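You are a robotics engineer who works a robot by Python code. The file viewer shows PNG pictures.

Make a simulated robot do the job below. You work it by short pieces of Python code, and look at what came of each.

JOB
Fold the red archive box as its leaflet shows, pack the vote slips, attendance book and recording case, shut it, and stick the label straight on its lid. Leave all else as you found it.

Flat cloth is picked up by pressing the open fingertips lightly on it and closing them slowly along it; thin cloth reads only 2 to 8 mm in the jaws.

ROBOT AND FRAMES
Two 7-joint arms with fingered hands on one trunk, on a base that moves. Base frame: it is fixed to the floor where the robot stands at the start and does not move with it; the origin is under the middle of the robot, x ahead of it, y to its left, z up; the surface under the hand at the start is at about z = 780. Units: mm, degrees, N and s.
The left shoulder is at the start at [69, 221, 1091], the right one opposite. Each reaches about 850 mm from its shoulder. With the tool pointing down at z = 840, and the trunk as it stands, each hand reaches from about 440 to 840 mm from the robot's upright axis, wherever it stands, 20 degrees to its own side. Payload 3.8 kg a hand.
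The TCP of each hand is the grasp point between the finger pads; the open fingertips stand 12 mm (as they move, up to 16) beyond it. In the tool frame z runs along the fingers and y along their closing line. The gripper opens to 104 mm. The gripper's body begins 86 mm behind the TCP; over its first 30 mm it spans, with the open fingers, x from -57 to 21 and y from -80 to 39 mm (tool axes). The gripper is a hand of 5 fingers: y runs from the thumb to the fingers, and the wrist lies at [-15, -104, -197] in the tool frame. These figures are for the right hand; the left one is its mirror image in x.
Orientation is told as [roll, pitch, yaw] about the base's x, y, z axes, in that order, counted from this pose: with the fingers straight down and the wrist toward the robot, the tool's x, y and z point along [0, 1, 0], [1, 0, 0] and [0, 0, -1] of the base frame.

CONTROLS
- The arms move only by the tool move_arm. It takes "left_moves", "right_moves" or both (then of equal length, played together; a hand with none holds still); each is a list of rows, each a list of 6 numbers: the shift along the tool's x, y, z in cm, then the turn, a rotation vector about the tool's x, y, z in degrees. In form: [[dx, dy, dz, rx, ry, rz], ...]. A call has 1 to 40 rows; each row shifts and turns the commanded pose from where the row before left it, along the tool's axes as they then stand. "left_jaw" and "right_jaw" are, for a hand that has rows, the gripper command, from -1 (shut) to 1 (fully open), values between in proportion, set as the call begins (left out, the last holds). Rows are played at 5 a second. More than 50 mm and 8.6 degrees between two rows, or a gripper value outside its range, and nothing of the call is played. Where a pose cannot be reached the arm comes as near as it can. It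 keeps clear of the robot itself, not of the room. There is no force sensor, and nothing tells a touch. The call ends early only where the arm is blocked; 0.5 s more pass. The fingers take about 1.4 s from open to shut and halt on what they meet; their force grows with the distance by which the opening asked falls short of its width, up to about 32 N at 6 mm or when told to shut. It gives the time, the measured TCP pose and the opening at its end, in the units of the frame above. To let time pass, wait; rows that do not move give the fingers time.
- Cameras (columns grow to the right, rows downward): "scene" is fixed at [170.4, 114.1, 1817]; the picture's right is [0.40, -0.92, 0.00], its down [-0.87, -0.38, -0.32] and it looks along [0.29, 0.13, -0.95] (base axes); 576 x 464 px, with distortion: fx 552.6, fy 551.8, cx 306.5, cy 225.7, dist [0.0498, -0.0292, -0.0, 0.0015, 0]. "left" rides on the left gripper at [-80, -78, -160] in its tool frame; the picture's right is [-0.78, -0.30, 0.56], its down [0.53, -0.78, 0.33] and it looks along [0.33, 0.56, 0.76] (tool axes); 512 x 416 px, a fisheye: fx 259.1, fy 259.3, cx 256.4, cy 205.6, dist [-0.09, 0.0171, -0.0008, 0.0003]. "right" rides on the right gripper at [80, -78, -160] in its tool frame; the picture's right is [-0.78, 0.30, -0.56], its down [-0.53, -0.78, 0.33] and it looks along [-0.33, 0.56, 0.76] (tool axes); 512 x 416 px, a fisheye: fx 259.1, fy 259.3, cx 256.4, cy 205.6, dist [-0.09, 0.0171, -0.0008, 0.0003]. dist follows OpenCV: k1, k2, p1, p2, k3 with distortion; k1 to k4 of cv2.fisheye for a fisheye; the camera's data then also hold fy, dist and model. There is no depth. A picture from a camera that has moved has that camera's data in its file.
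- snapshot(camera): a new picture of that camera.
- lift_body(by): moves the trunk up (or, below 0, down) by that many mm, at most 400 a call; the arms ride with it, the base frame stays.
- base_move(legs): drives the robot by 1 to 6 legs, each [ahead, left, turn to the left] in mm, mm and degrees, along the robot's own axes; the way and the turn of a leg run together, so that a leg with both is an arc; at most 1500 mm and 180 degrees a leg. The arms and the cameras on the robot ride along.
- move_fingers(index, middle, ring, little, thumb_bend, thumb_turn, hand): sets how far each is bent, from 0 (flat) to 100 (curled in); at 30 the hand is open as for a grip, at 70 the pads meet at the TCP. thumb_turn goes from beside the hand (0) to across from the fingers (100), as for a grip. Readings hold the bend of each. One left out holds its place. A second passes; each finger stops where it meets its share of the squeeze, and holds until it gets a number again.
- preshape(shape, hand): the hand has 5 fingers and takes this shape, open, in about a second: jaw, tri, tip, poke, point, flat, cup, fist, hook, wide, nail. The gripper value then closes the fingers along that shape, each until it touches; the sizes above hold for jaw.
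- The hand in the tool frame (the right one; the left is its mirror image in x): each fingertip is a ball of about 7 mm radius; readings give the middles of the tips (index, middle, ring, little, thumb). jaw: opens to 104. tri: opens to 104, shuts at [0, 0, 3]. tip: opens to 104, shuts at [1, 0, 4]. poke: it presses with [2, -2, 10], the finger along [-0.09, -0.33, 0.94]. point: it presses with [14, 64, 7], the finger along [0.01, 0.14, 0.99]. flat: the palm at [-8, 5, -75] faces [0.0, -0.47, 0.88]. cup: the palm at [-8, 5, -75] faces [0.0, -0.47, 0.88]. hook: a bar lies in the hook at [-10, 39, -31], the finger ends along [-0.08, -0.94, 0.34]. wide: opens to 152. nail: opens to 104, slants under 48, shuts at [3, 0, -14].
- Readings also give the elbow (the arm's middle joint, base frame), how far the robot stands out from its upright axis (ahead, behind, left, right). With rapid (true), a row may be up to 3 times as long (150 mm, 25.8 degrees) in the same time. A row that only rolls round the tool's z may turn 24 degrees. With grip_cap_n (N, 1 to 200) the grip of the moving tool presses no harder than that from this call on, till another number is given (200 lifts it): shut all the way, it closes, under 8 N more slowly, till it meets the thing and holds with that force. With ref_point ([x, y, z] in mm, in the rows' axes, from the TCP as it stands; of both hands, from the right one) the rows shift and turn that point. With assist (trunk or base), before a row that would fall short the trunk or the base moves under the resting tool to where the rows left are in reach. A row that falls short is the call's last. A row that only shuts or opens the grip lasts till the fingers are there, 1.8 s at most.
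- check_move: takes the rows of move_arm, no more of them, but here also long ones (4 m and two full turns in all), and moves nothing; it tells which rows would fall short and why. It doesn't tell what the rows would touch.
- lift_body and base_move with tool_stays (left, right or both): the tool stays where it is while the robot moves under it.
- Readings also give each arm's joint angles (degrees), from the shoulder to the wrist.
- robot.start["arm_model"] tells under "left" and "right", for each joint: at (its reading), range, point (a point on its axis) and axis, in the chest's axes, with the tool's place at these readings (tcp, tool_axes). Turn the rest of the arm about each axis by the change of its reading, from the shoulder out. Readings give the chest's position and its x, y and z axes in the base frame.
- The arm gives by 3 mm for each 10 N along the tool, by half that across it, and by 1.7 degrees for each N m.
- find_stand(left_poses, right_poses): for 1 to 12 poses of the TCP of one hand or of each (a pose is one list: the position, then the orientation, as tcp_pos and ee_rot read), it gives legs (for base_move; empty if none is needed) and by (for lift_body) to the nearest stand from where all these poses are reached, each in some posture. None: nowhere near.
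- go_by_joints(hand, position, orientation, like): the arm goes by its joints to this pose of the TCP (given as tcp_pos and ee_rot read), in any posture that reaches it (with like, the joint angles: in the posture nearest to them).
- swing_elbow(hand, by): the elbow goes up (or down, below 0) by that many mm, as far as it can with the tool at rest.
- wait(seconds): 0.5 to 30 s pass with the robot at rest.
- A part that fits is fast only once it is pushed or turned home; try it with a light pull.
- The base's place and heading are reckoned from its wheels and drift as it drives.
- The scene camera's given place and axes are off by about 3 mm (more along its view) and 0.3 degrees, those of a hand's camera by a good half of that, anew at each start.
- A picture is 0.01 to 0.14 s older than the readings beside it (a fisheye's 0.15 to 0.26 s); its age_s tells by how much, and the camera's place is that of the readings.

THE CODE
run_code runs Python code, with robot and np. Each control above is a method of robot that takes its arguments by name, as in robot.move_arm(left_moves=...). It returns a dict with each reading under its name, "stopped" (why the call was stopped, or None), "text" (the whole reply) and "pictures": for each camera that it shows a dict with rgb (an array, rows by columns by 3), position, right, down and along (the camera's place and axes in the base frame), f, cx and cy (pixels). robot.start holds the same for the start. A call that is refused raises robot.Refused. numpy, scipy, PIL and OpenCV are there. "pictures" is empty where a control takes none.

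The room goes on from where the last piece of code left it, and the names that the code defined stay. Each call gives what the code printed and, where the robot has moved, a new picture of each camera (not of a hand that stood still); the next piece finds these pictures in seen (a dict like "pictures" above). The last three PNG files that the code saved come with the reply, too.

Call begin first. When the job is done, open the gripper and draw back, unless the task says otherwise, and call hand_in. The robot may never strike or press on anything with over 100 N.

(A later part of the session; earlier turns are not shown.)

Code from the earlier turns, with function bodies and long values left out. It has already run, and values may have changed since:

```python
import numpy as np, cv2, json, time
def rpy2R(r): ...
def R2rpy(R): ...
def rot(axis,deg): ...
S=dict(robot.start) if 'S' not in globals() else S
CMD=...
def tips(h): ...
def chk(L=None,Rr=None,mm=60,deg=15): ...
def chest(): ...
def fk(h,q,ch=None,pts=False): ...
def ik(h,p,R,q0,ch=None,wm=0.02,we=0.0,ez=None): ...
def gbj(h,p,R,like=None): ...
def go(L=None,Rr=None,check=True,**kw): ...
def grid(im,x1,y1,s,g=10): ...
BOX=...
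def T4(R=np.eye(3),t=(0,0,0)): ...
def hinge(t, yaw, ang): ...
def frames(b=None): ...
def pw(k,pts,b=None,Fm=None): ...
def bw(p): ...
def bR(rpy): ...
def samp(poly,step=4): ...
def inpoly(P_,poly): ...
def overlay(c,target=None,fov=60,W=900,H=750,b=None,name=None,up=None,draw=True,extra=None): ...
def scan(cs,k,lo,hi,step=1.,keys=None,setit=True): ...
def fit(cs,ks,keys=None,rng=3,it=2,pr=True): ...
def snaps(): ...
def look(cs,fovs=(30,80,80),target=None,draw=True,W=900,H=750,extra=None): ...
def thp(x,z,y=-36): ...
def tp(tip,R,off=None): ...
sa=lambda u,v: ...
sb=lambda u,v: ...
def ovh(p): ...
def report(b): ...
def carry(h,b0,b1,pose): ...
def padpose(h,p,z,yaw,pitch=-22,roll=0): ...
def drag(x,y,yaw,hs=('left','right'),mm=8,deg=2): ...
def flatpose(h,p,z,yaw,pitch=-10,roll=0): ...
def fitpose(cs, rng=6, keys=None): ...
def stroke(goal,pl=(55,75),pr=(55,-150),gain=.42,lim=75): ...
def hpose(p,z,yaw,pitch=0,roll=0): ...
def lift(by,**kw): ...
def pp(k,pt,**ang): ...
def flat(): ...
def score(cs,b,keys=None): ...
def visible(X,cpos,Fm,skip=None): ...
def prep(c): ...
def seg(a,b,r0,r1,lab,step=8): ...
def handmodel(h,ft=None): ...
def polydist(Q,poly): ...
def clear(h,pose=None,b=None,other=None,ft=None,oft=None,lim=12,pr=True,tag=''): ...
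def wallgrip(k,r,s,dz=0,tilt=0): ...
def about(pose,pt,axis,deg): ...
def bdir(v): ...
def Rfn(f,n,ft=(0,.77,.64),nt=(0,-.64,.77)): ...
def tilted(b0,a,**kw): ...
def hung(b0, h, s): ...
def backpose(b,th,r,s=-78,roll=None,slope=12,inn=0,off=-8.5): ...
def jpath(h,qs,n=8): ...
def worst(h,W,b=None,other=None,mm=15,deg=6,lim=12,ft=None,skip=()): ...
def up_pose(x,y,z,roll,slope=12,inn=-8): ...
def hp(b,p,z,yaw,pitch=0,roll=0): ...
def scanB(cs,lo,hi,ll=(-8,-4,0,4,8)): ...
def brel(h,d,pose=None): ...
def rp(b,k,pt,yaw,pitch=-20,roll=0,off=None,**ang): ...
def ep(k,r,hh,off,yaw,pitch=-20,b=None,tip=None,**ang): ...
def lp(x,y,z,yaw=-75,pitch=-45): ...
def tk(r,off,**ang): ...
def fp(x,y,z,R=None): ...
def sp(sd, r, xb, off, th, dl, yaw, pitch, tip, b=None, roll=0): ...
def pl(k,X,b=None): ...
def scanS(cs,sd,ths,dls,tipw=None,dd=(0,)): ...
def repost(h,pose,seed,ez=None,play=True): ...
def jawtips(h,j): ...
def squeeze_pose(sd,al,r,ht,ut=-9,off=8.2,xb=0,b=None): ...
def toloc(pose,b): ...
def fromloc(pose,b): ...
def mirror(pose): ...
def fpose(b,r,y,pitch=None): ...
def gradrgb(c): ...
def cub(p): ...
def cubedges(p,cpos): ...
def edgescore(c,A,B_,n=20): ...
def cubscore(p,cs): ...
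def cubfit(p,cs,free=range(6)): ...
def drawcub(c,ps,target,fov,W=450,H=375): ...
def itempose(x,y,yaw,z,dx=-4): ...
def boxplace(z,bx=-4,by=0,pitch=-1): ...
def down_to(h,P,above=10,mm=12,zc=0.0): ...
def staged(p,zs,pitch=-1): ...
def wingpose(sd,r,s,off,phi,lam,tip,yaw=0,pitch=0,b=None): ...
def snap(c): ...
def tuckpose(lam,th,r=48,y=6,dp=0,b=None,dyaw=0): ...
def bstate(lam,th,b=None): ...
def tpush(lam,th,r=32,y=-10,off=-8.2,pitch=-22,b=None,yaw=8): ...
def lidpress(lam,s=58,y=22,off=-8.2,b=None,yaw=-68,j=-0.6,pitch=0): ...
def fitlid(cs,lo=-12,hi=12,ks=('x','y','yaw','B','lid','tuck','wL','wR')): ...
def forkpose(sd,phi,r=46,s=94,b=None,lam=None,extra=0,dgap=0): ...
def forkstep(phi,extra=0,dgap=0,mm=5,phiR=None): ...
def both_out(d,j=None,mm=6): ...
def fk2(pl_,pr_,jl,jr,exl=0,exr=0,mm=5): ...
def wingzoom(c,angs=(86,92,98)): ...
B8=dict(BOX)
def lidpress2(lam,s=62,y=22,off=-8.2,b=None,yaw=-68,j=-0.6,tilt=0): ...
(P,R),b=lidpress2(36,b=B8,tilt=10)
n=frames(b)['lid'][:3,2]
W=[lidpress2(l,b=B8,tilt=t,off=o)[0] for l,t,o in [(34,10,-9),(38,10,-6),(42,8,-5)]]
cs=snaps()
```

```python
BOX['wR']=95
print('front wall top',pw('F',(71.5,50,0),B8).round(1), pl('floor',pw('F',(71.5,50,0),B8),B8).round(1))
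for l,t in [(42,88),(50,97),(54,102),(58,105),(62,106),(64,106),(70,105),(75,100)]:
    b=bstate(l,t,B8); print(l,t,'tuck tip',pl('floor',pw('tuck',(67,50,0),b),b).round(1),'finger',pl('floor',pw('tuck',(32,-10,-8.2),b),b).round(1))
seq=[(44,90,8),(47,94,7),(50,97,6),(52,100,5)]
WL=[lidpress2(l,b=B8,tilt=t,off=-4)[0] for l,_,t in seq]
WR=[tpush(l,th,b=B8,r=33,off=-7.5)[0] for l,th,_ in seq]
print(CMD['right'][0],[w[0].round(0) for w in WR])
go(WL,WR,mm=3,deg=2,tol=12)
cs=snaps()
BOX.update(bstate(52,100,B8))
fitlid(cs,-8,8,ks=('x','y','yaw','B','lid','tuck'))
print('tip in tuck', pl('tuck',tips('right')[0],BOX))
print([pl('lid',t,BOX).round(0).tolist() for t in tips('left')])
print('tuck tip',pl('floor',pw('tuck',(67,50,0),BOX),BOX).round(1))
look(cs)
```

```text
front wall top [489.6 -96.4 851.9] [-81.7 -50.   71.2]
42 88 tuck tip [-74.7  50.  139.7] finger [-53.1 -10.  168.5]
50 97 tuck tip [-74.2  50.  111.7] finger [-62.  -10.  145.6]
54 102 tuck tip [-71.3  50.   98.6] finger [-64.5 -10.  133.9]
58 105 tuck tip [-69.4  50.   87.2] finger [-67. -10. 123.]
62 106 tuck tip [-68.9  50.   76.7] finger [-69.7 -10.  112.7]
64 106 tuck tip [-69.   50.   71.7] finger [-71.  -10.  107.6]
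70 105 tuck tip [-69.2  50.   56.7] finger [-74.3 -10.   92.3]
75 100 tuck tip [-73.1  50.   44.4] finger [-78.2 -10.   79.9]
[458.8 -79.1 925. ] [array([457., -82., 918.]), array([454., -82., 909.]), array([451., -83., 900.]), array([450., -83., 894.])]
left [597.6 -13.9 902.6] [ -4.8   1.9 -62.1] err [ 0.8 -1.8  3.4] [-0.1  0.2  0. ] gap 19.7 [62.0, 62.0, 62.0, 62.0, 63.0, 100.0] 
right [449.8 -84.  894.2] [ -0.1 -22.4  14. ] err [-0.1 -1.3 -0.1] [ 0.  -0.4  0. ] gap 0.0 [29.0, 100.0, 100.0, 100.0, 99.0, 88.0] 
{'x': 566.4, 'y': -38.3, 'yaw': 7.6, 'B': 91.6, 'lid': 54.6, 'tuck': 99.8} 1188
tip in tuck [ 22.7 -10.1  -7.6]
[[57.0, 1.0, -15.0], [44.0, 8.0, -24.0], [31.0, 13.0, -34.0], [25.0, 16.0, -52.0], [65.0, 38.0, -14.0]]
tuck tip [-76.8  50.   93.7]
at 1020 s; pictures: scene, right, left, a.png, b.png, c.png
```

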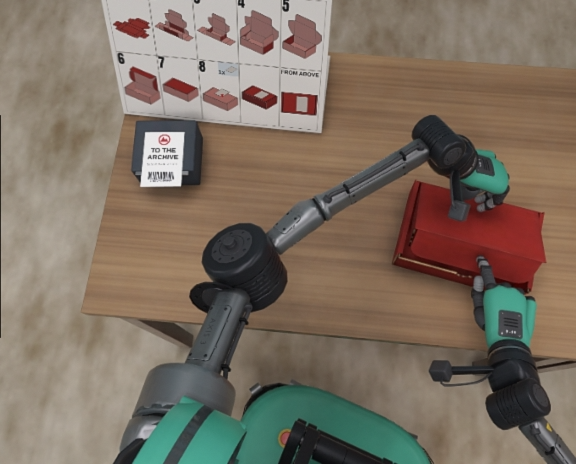

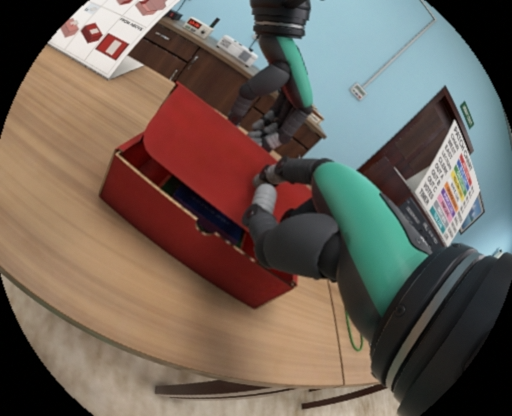

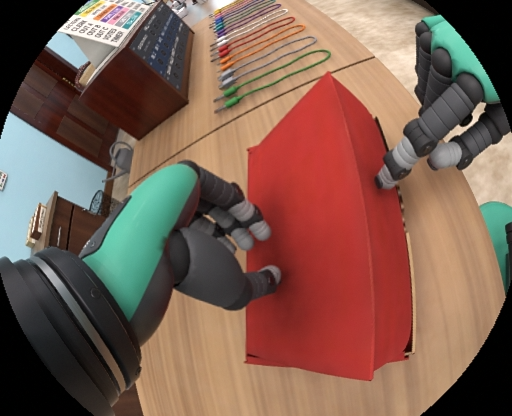

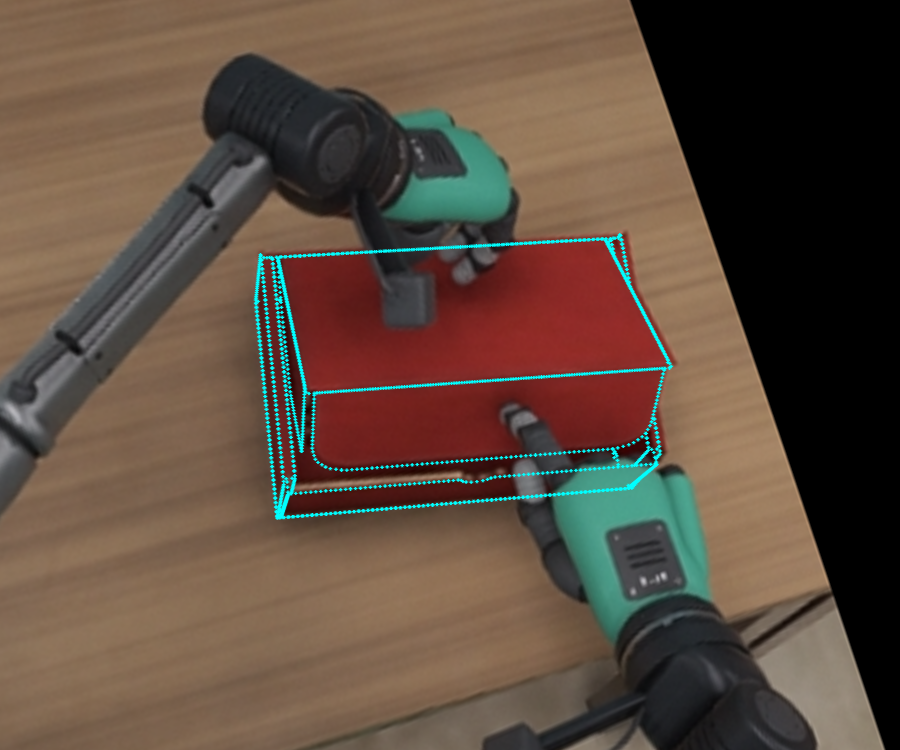

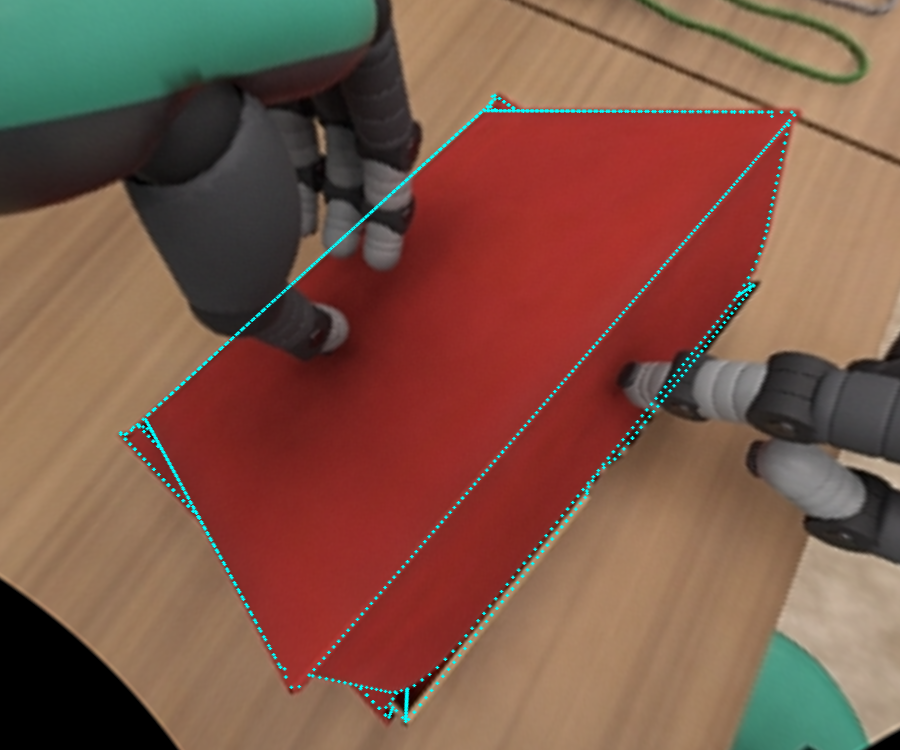

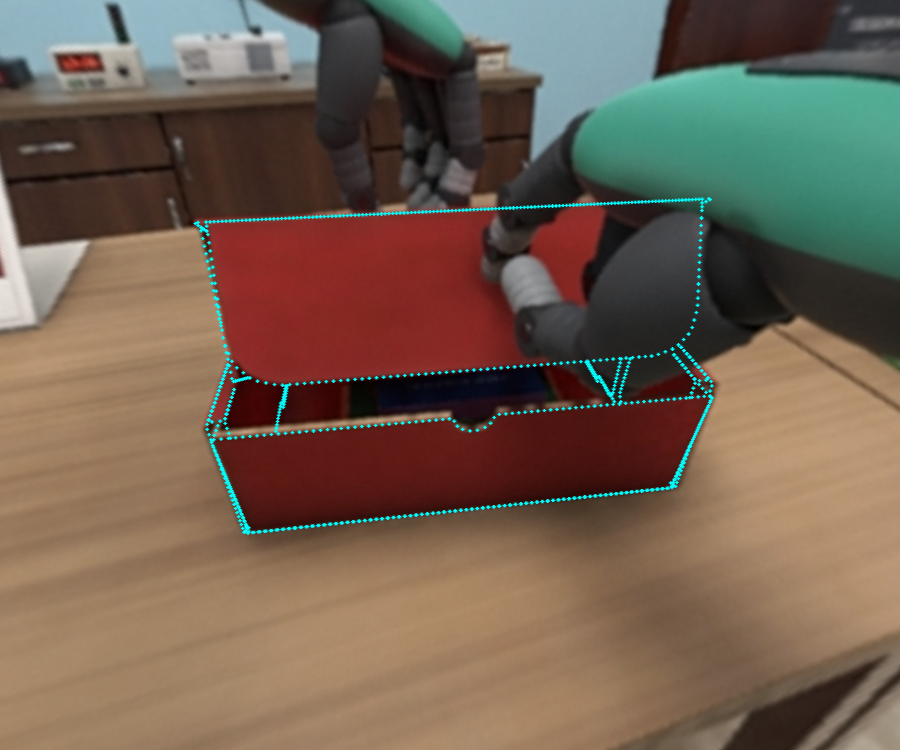

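```python
B9=dict(BOX)
seq=[(56.5,101,27,52.5),(57.5,104,31,53.5),(59,106,33,55)]
WL=[lidpress2(lc,b=B8,tilt=4,off=-4)[0] for l,th,r,lc in seq]
WR=[tpush(l,th,b=B9,r=r,off=-7.5,yaw=6)[0] for l,th,r,lc in seq]
print(CMD['right'][0],[w[0].round(0) for w in WR])
go(WL,WR,mm=2.5,deg=2,tol=12)
cs=snaps()
BOX.update(bstate(59,106,B9))
fitlid(cs,-8,8,ks=('x','y','yaw','B','lid','tuck','F'))
print('tip in tuck', pl('tuck',tips('right')[0],BOX))
print([pl('lid',t,BOX).round(0).tolist() for t in tips('left')])
print('tuck tip',pl('floor',pw('tuck',(67,50,0),BOX),BOX).round(1),'wall top',pl('floor',pw('F',(71.5,50,0),BOX),BOX).round(1))
print('right tips in floor', [pl('floor',t,BOX).round(0) for t in tips('right')])
look(cs)
```

```text
[449.9 -82.7 894.3] [array([447., -85., 888.]), array([446., -85., 881.]), array([445., -85., 875.])]
left [596.2 -14.2 900.9] [ -4.1   1.5 -62.1] err [ 1.7 -1.8  4.2] [-0.2  0.3  0. ] gap 21.6 [62.0, 62.0, 62.0, 62.0, 62.0, 100.0] 
right [447.  -86.  875.1] [ -0.1 -22.2  13.9] err [ 2.3 -1.   0.1] [-0.  -0.2  0.3] gap 95.8 [29.0, 100.0, 100.0, 100.0, 99.0, 88.0] 
{'x': 574.7, 'y': -37.0, 'yaw': 10.7, 'B': 91.4, 'lid': 61.3, 'tuck': 90.7, 'F': 85.6} 1055
tip in tuck [28.3 -7.2 -8.6]
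[[63.0, -0.0, -15.0], [49.0, 5.0, -23.0], [34.0, 10.0, -32.0], [27.0, 11.0, -49.0], [69.0, 37.0, -15.0]]
tuck tip [-87.8  50.   80.8] wall top [-81.  -50.   71.3]
right tips in floor [array([-78.,  -7., 119.]), array([-163.,  -36.,  145.]), array([-165.,  -51.,  149.]), array([-166.,  -63.,  153.]), array([-117.,   -6.,  130.])]
at 1022 s; pictures: scene, right, left, a.png, b.png, c.png
```

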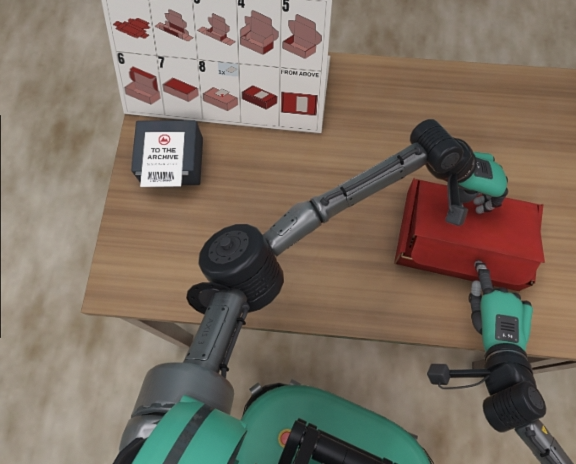

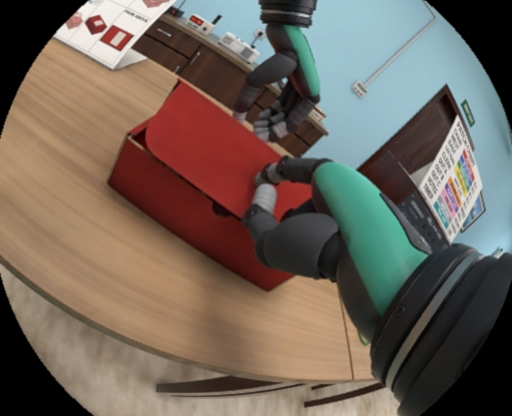

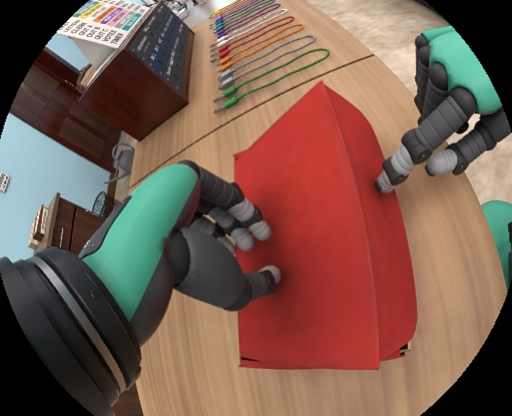

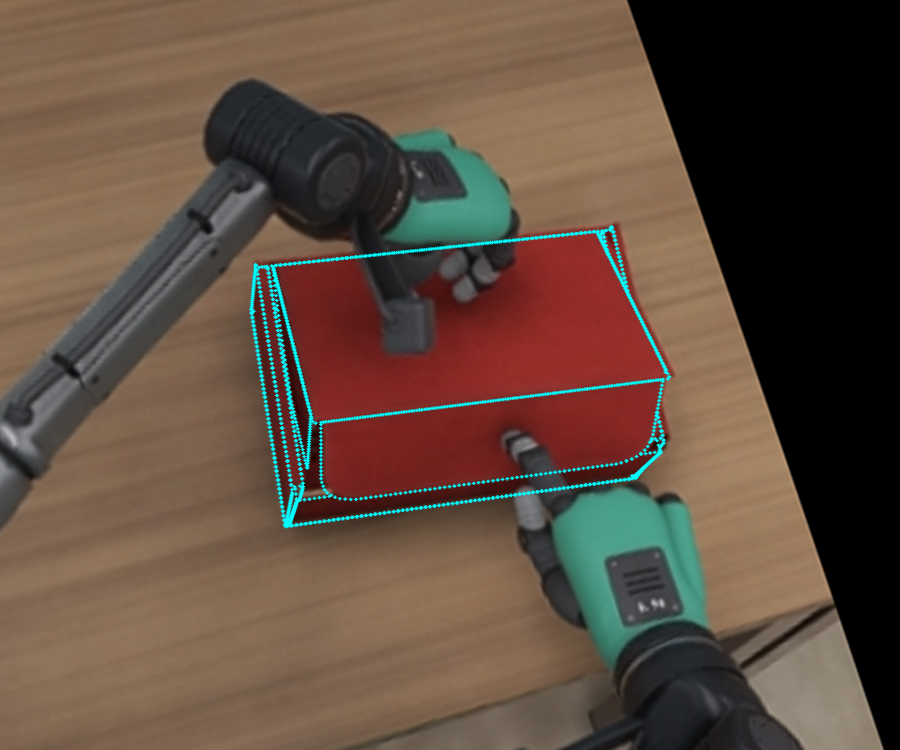

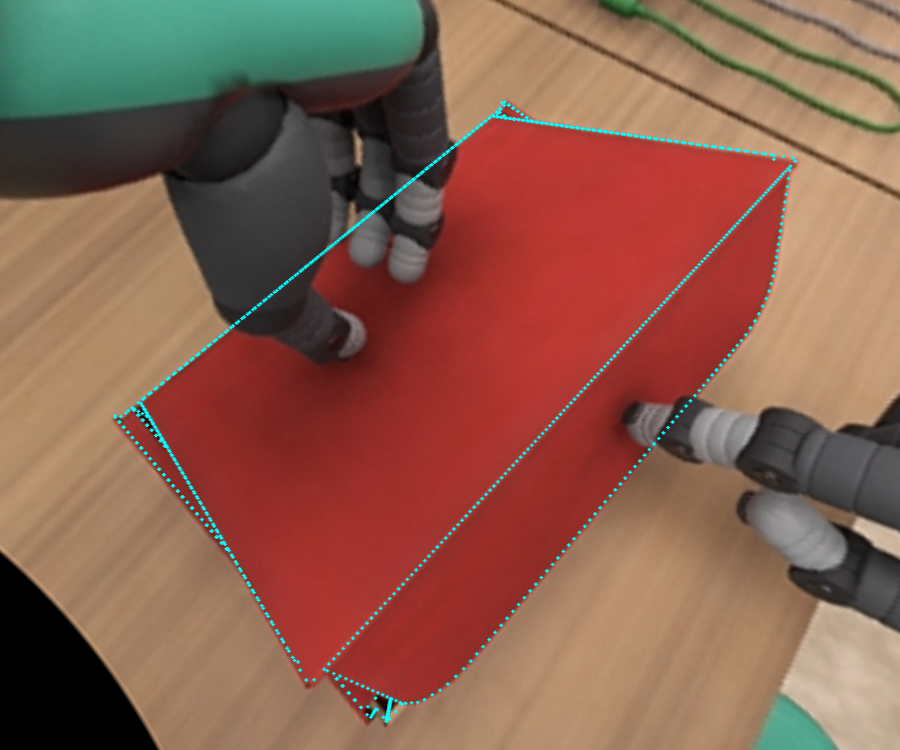

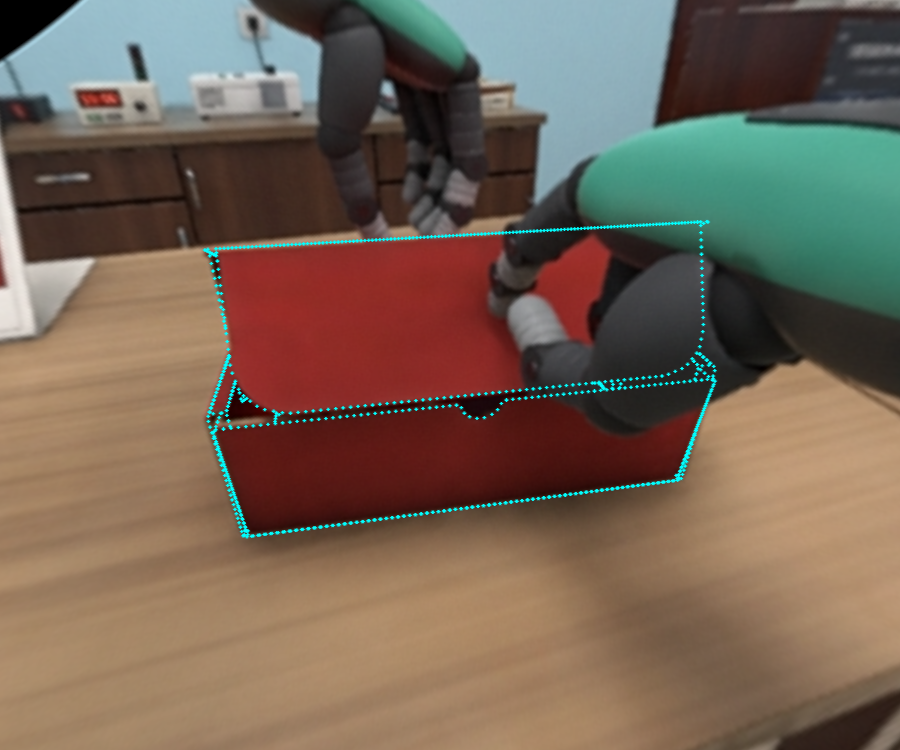

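```python
B10=dict(BOX)
nt=frames(B10)['tuck'][:3,2]; print(nt)
Pr,Rr_=CMD['right']; Pl,Rl=CMD['left']
nl=frames(B10)['lid'][:3,2]
go([(Pl-nl*2,Rl),(Pl-nl*4,Rl)],[(Pr-nt*9+[0,0,8],Rr_),(Pr-nt*26+[0,0,10],Rr_)],mm=3,deg=2,tol=12)
cs=snaps()
BOX.update(bstate(57,78,B10))
fitlid(cs,-8,8,ks=('x','y','yaw','B','lid','tuck','F'))
print('tip in tuck', pl('tuck',tips('right')[0],BOX))
print([pl('lid',t,BOX).round(0).tolist() for t in tips('left')])
print('tuck tip',pl('floor',pw('tuck',(67,50,0),BOX),BOX).round(1),'wall top',pl('floor',pw('F',(71.5,50,0),BOX),BOX).round(1))
look(cs)
```

```text
[ 0.9  0.2 -0.4]
left [599.6 -13.4 902.5] [ -3.7   1.5 -62.1] err [ 3.3 -1.4  2.2] [ 0. -0. -0.] gap 20.4 [62.0, 62.0, 62.0, 62.0, 62.0, 100.0] 
right [426.7 -90.5 896.5] [ -0.3 -22.1  14. ] err [ 4.8 -1.2 -0.2] [-0.2 -0.2  0.3] gap 0.1 [28.0, 100.0, 100.0, 100.0, 99.0, 88.0] 
{'x': 575.8, 'y': -37.0, 'yaw': 10.7, 'B': 91.5, 'lid': 57.6, 'tuck': 76.3, 'F': 85.9} 1009
tip in tuck [ 38.8  -8.5 -26. ]
[[63.0, 0.0, -14.0], [49.0, 6.0, -22.0], [35.0, 10.0, -33.0], [29.0, 12.0, -50.0], [68.0, 35.0, -14.0]]
tuck tip [-100.4   50.   101.1] wall top [-80.6 -50.   71.3]
at 1025 s; pictures: scene, right, left, a.png, b.png, c.png
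```

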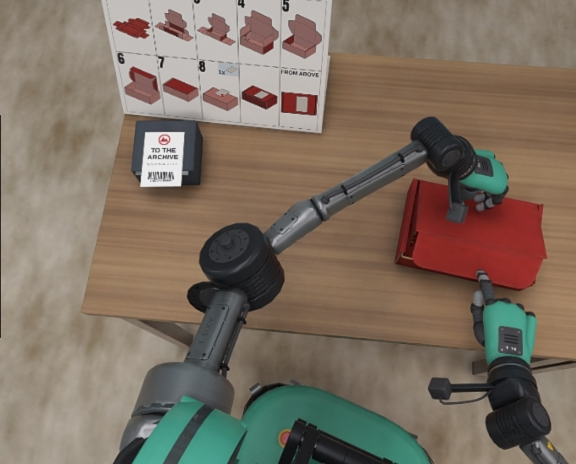

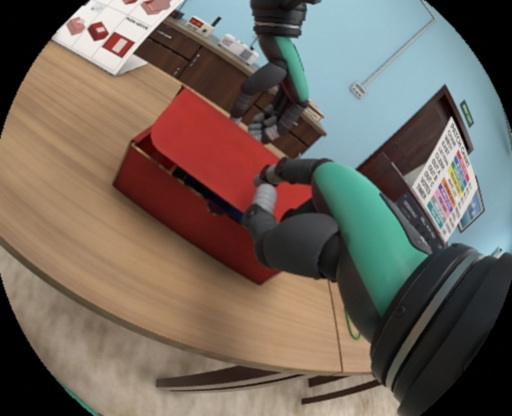

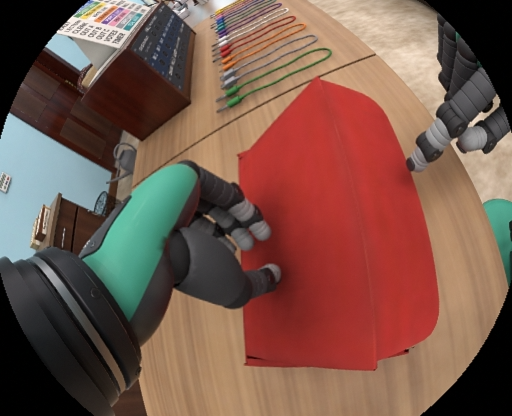

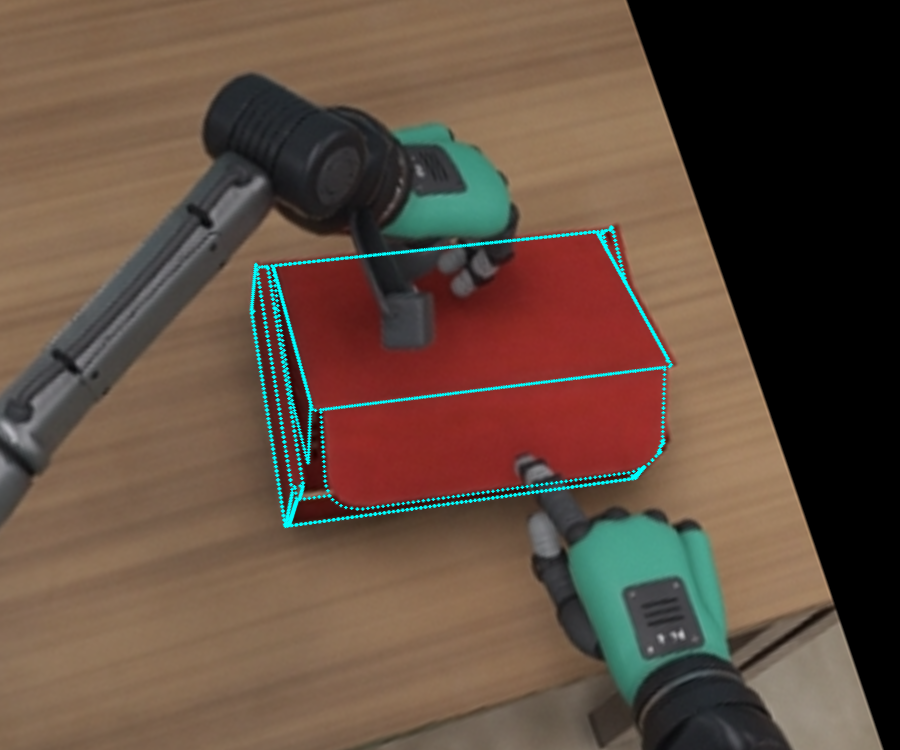

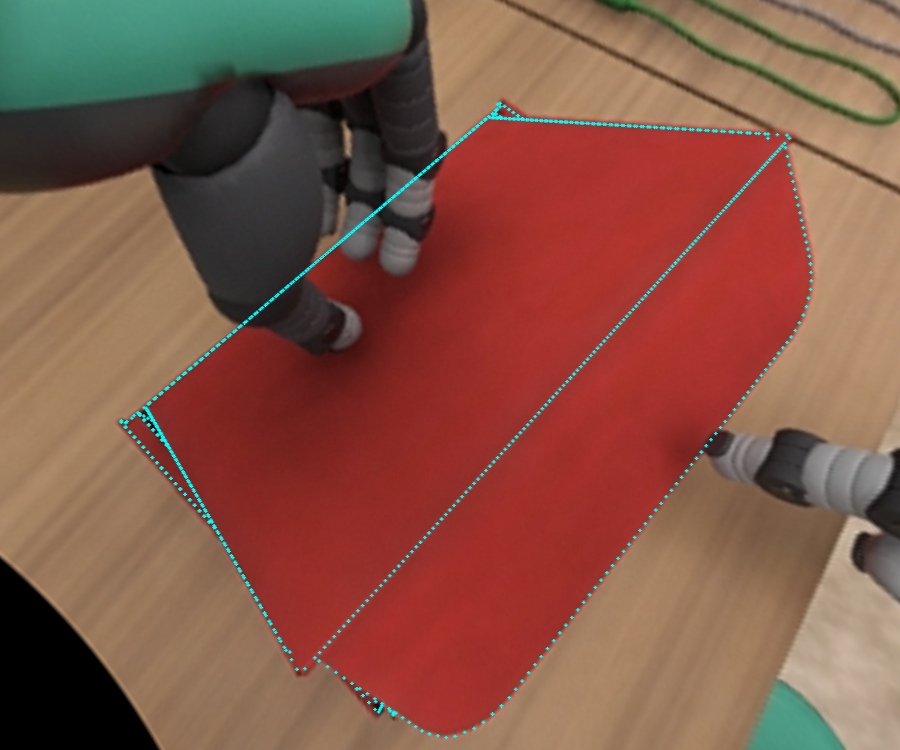

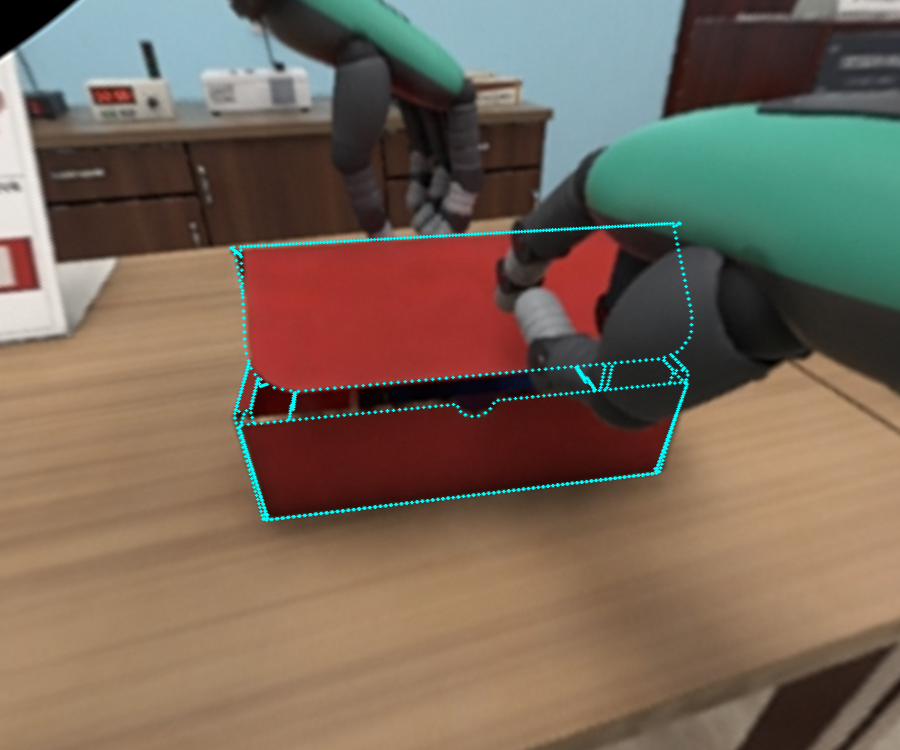

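```python
B11=dict(BOX); lam=BOX['lid']+BOX['B']-90
pre=tpush(lam,76,b=B11,r=52,y=16,off=-22,yaw=3)[0]
seq=[(76,52,-10),(84,51,-8),(92,49,-7),(100,46,-6.5),(108,43,-6)]
WR=[tpush(lam,th,b=B11,r=r,y=16,off=o,yaw=3)[0] for th,r,o in seq]
print(pre[0],[w[0].round(0) for w in WR])
go(None,[pre],mm=8,deg=2)
go(None,WR,mm=2.5,deg=2,tol=12)
cs=snaps()
BOX.update(bstate(lam,104,B11))
fitlid(cs,-8,8,ks=('x','y','yaw','B','lid','tuck','F'))
print('tip in tuck', pl('tuck',tips('right')[0],BOX))
print([pl('lid',t,BOX).round(0).tolist() for t in tips('left')])
print('tuck tip',pl('floor',pw('tuck',(67,50,0),BOX),BOX).round(1),'wall top',pl('floor',pw('F',(71.5,50,0),BOX),BOX).round(1))
look(cs)
```

```text
[414.7 -68.6 883.4] [array([423., -67., 875.]), array([430., -66., 869.]), array([437., -64., 865.]), array([444., -63., 864.]), array([451., -62., 864.])]
right [419.  -69.3 884. ] [ -0.3 -22.1  14. ] err [ 4.3 -0.7  0.6] [-0.2 -0.2  0.2] gap 0.1 [28.0, 100.0, 100.0, 100.0, 99.0, 88.0] 
right [453.8 -63.7 862.9] [ -0.2 -22.1  14.1] err [ 2.9 -1.9 -1.3] [-0.2 -0.1  0.4] gap 96.2 [30.0, 100.0, 100.0, 100.0, 99.0, 88.0] 
{'x': 577.2, 'y': -36.6, 'yaw': 10.8, 'B': 91.3, 'lid': 57.2, 'tuck': 107.0, 'F': 87.5} 1406
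tip in tuck [47.8 11.6 -5.8]
[[66.0, 2.0, -12.0], [52.0, 7.0, -21.0], [38.0, 11.0, -31.0], [32.0, 13.0, -48.0], [70.0, 37.0, -12.0]]
tuck tip [-69.1  50.   85.3] wall top [-78.6 -50.   71.4]
at 1030 s; pictures: scene, right, a.png, b.png, c.png
```

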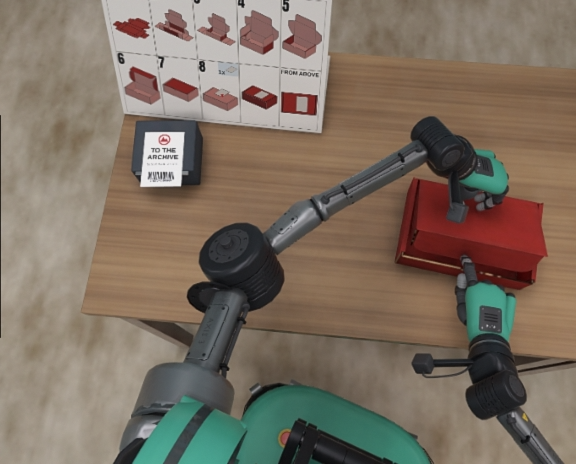

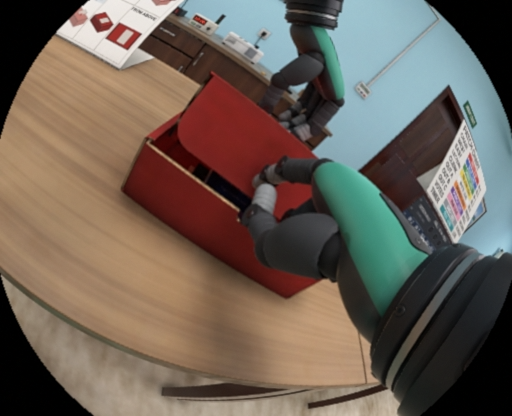

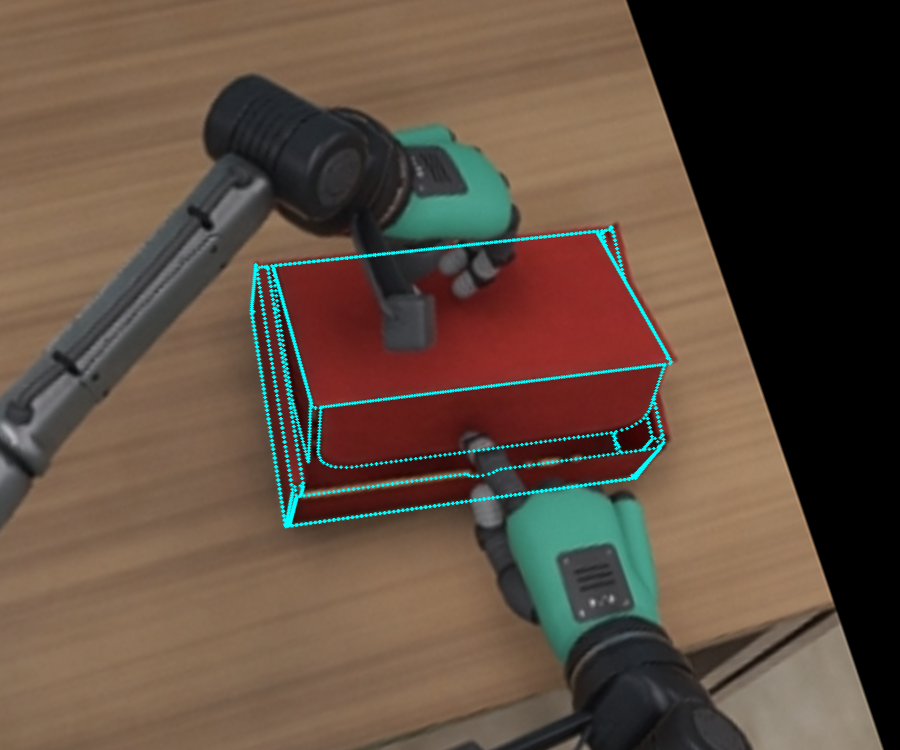

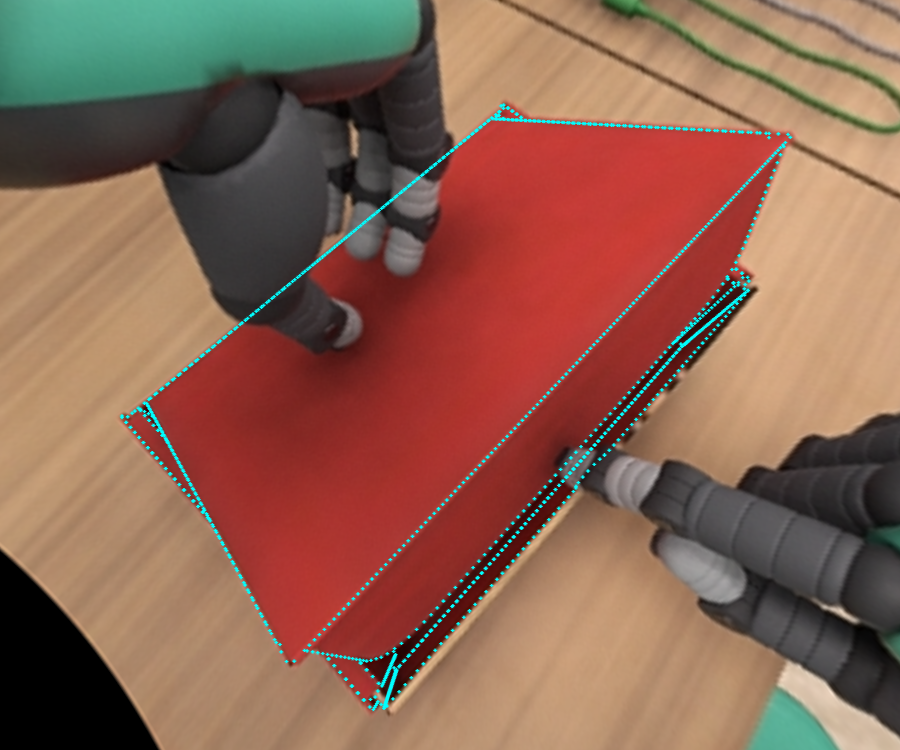

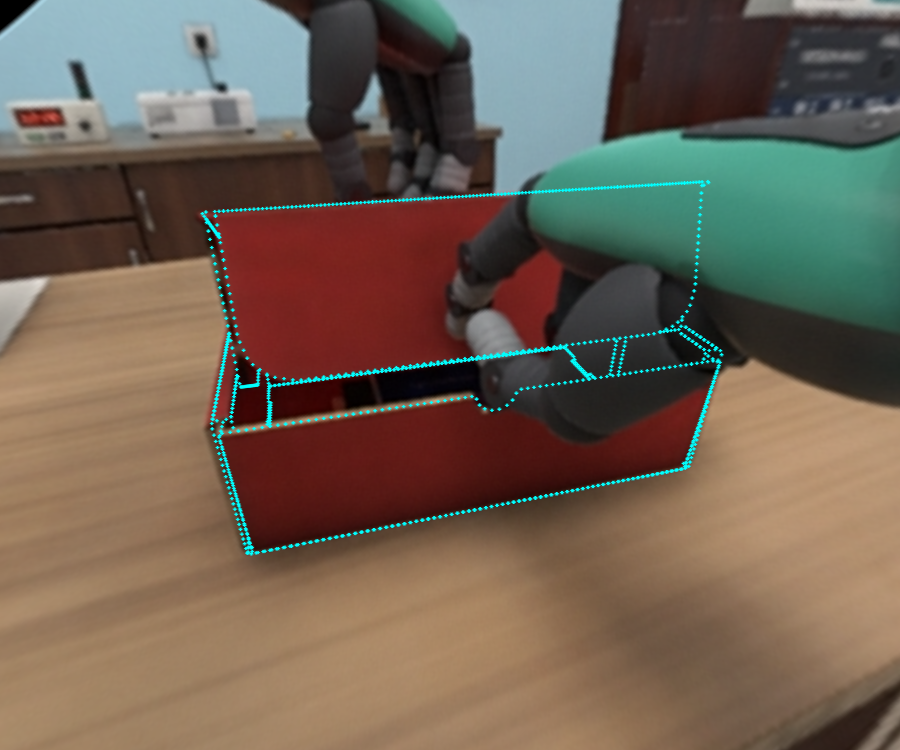

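```python
B12=dict(BOX); lam=BOX['lid']+BOX['B']-90
Pl,Rl=CMD['left']
loc=pl('lid',Pl,B12); print(loc)
def lpose(l,R=None,extra=0):
    return (pw('lid',loc+np.array([0,0,extra]),bstate(l,90,B12)),Rl if R is None else R)
ref=tpush(lam,107,b=B12,r=47.8,y=11.6,off=-5.8,yaw=3)[0]
d=CMD['right'][0]-ref[0]; print('bias',d)
seq=[(lam+3,107,44),(lam+6,107,40),(lam+9,106,36),(lam+12,105,32)]
WL=[lpose(l,extra=1) for l,th,r in seq]
WR=[(tpush(l,th,b=B12,r=r,y=11.6,off=-5.8,yaw=3)[0][0]+d,CMD['right'][1]) for l,th,r in seq]
print([w[0].round(0) for w in WL],[w[0].round(0) for w in WR])
go(WL,WR,mm=2.5,deg=2,tol=12)
cs=snaps()
BOX.update(bstate(lam+12,105,B12))
fitlid(cs,-8,8,ks=('x','y','yaw','B','lid','tuck','F'))
print('tip in tuck', pl('tuck',tips('right')[0],BOX))
print([pl('lid',t,BOX).round(0).tolist() for t in tips('left')])
print('tuck tip',pl('floor',pw('tuck',(67,50,0),BOX),BOX).round(1),'wall top',pl('floor',pw('F',(71.5,50,0),BOX),BOX).round(1))
look(cs,draw=False)
```

```text
[ 67.5  20.6 -13.5]
bias [-1.1  4.3  2.9]
[array([593., -13., 897.]), array([591., -13., 894.]), array([589., -13., 891.]), array([587., -14., 888.])] [array([450., -62., 860.]), array([450., -62., 857.]), array([448., -62., 853.]), array([447., -63., 850.])]
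left [590.5 -14.2 892.5] [ -3.5   1.4 -62.2] err [ 3.  -0.5  4.7] [ 0.  -0.2 -0.1] gap 21.0 [62.0, 62.0, 62.0, 62.0, 62.0, 100.0] 
right [449.2 -64.6 848.5] [ -0.3 -21.8  14.1] err [ 2.2 -2.  -1.1] [-0.3  0.1  0.3] gap 96.2 [29.0, 100.0, 100.0, 100.0, 99.0, 88.0] 
{'x': 577.8, 'y': -37.0, 'yaw': 10.8, 'B': 91.2, 'lid': 69.6, 'tuck': 98.3, 'F': 87.3} 1266
tip in tuck [32.2 13.6 -3. ]
[[66.0, 1.0, -13.0], [51.0, 7.0, -19.0], [35.0, 11.0, -26.0], [26.0, 13.0, -42.0], [71.0, 37.0, -14.0]]
tuck tip [-78.5  50.   55.7] wall top [-78.8 -50.   71.4]
at 1032 s; pictures: scene, right, left, a.png, b.png, c.png
```

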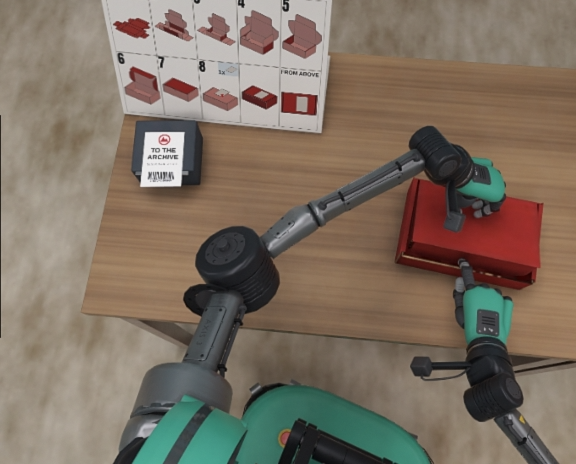

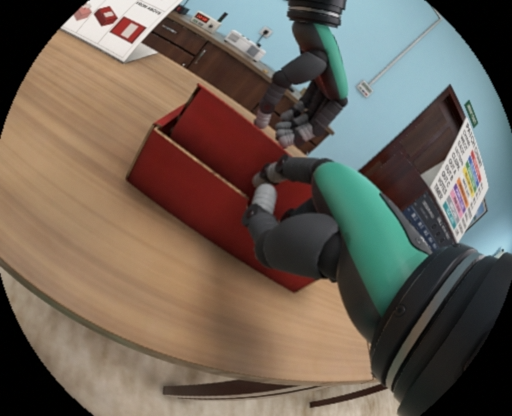

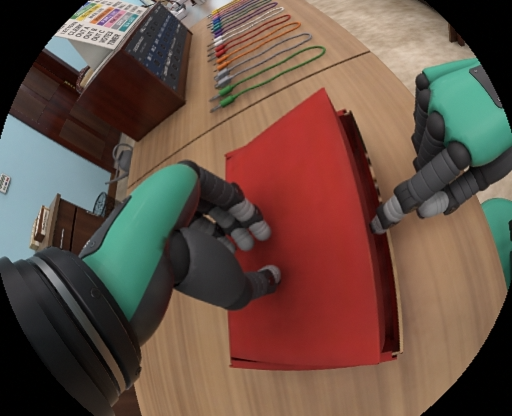

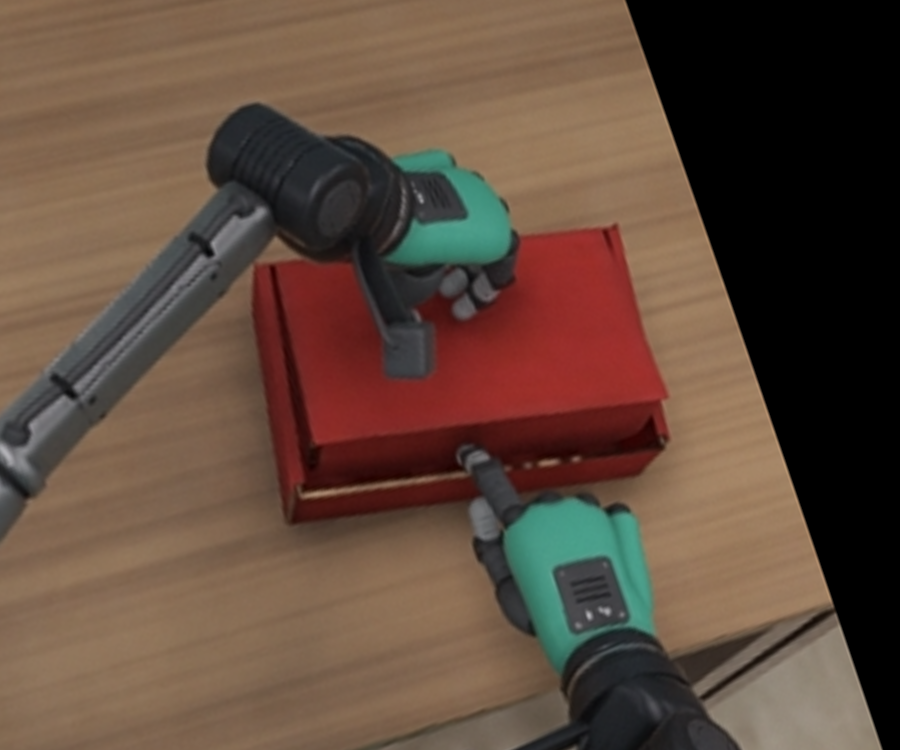

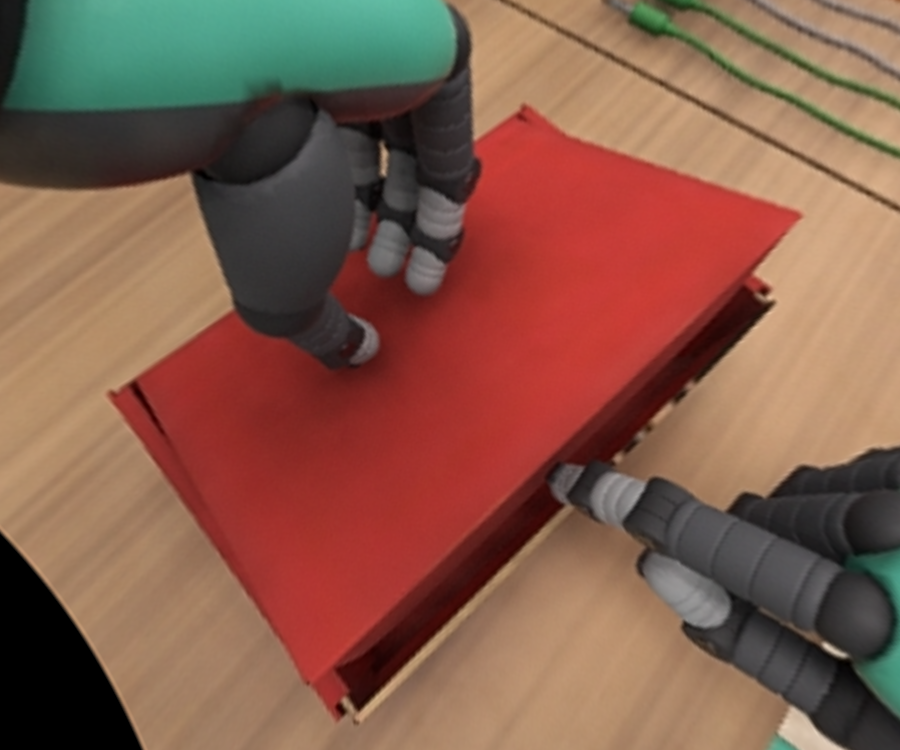

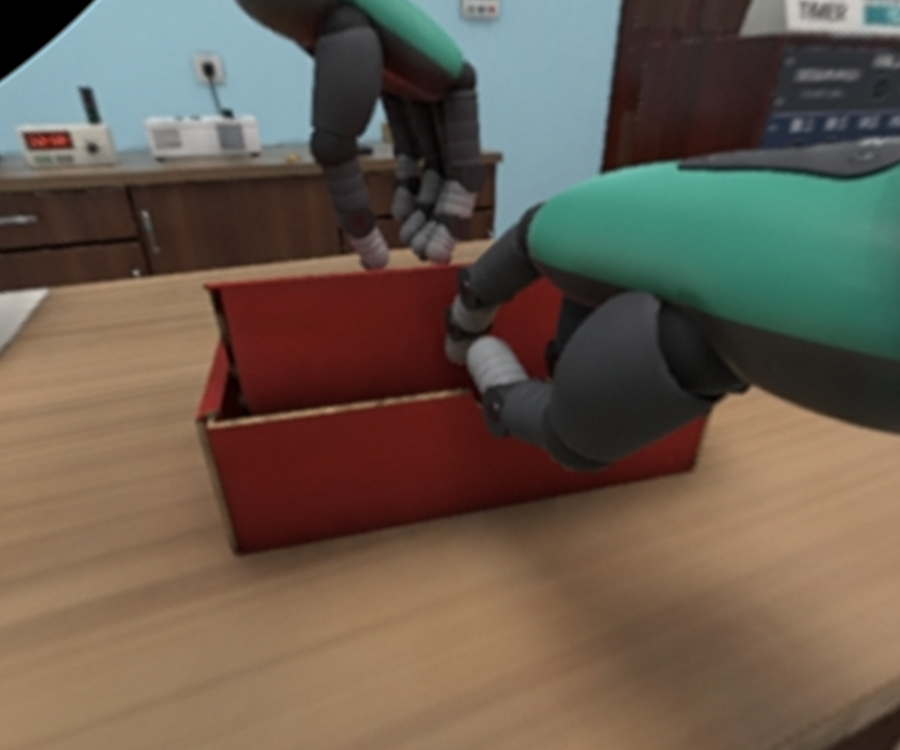

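```python
B13=dict(BOX)
Pr,Rr_=CMD['right']
ex=rot([0,0,1],B13['yaw'])[:,0]
go([lpose(lam+14,extra=1),lpose(lam+15,extra=1)],[(Pr-ex*8+[0,0,1],Rr_),(Pr-ex*30+[0,0,8],Rr_)],mm=3,deg=2,tol=12)
go([lpose(lam+18,extra=1),lpose(lam+22,extra=1)],None,mm=2.5,deg=2,tol=12)
cs=snaps()
BOX.update(bstate(lam+22,92,B13))
scan(cs,'lid',BOX['lid']-8,BOX['lid']+8,1,keys=['lid','wL','wR']); fit(cs,['x','y','yaw','B','lid','F'])
print([pl('lid',t,BOX).round(0).tolist() for t in tips('left')])
look(cs,draw=False)
```

```text
left [587.1 -15.  888.1] [ -3.7   1.5 -62.2] err [ 1.3 -1.   3.4] [ 0.  -0.  -0.1] gap 20.0 [62.0, 62.0, 62.0, 62.0, 62.0, 100.0] 
right [419.9 -71.8 856.6] [ -0.1 -22.   14. ] err [ 2.4 -3.6 -1. ] [-0.1 -0.   0.3] gap 0.1 [29.0, 100.0, 100.0, 100.0, 99.0, 88.0] 
left [584.4 -16.2 879.3] [ -3.5   1.5 -62.1] err [ 1.9 -1.6  2.3] [ 0.1 -0.2 -0. ] gap 19.7 [68.0, 65.0, 62.0, 62.0, 64.0, 100.0] 
{'x': 577.3, 'y': -36.8, 'yaw': 10.9, 'B': 93.2, 'lid': 76.2, 'F': 85.3} 1284
[[67.0, 6.0, -12.0], [49.0, 8.0, -14.0], [32.0, 10.0, -18.0], [20.0, 12.0, -32.0], [68.0, 27.0, -13.0]]
at 1036 s; pictures: scene, right, left, a.png, b.png, c.png
```

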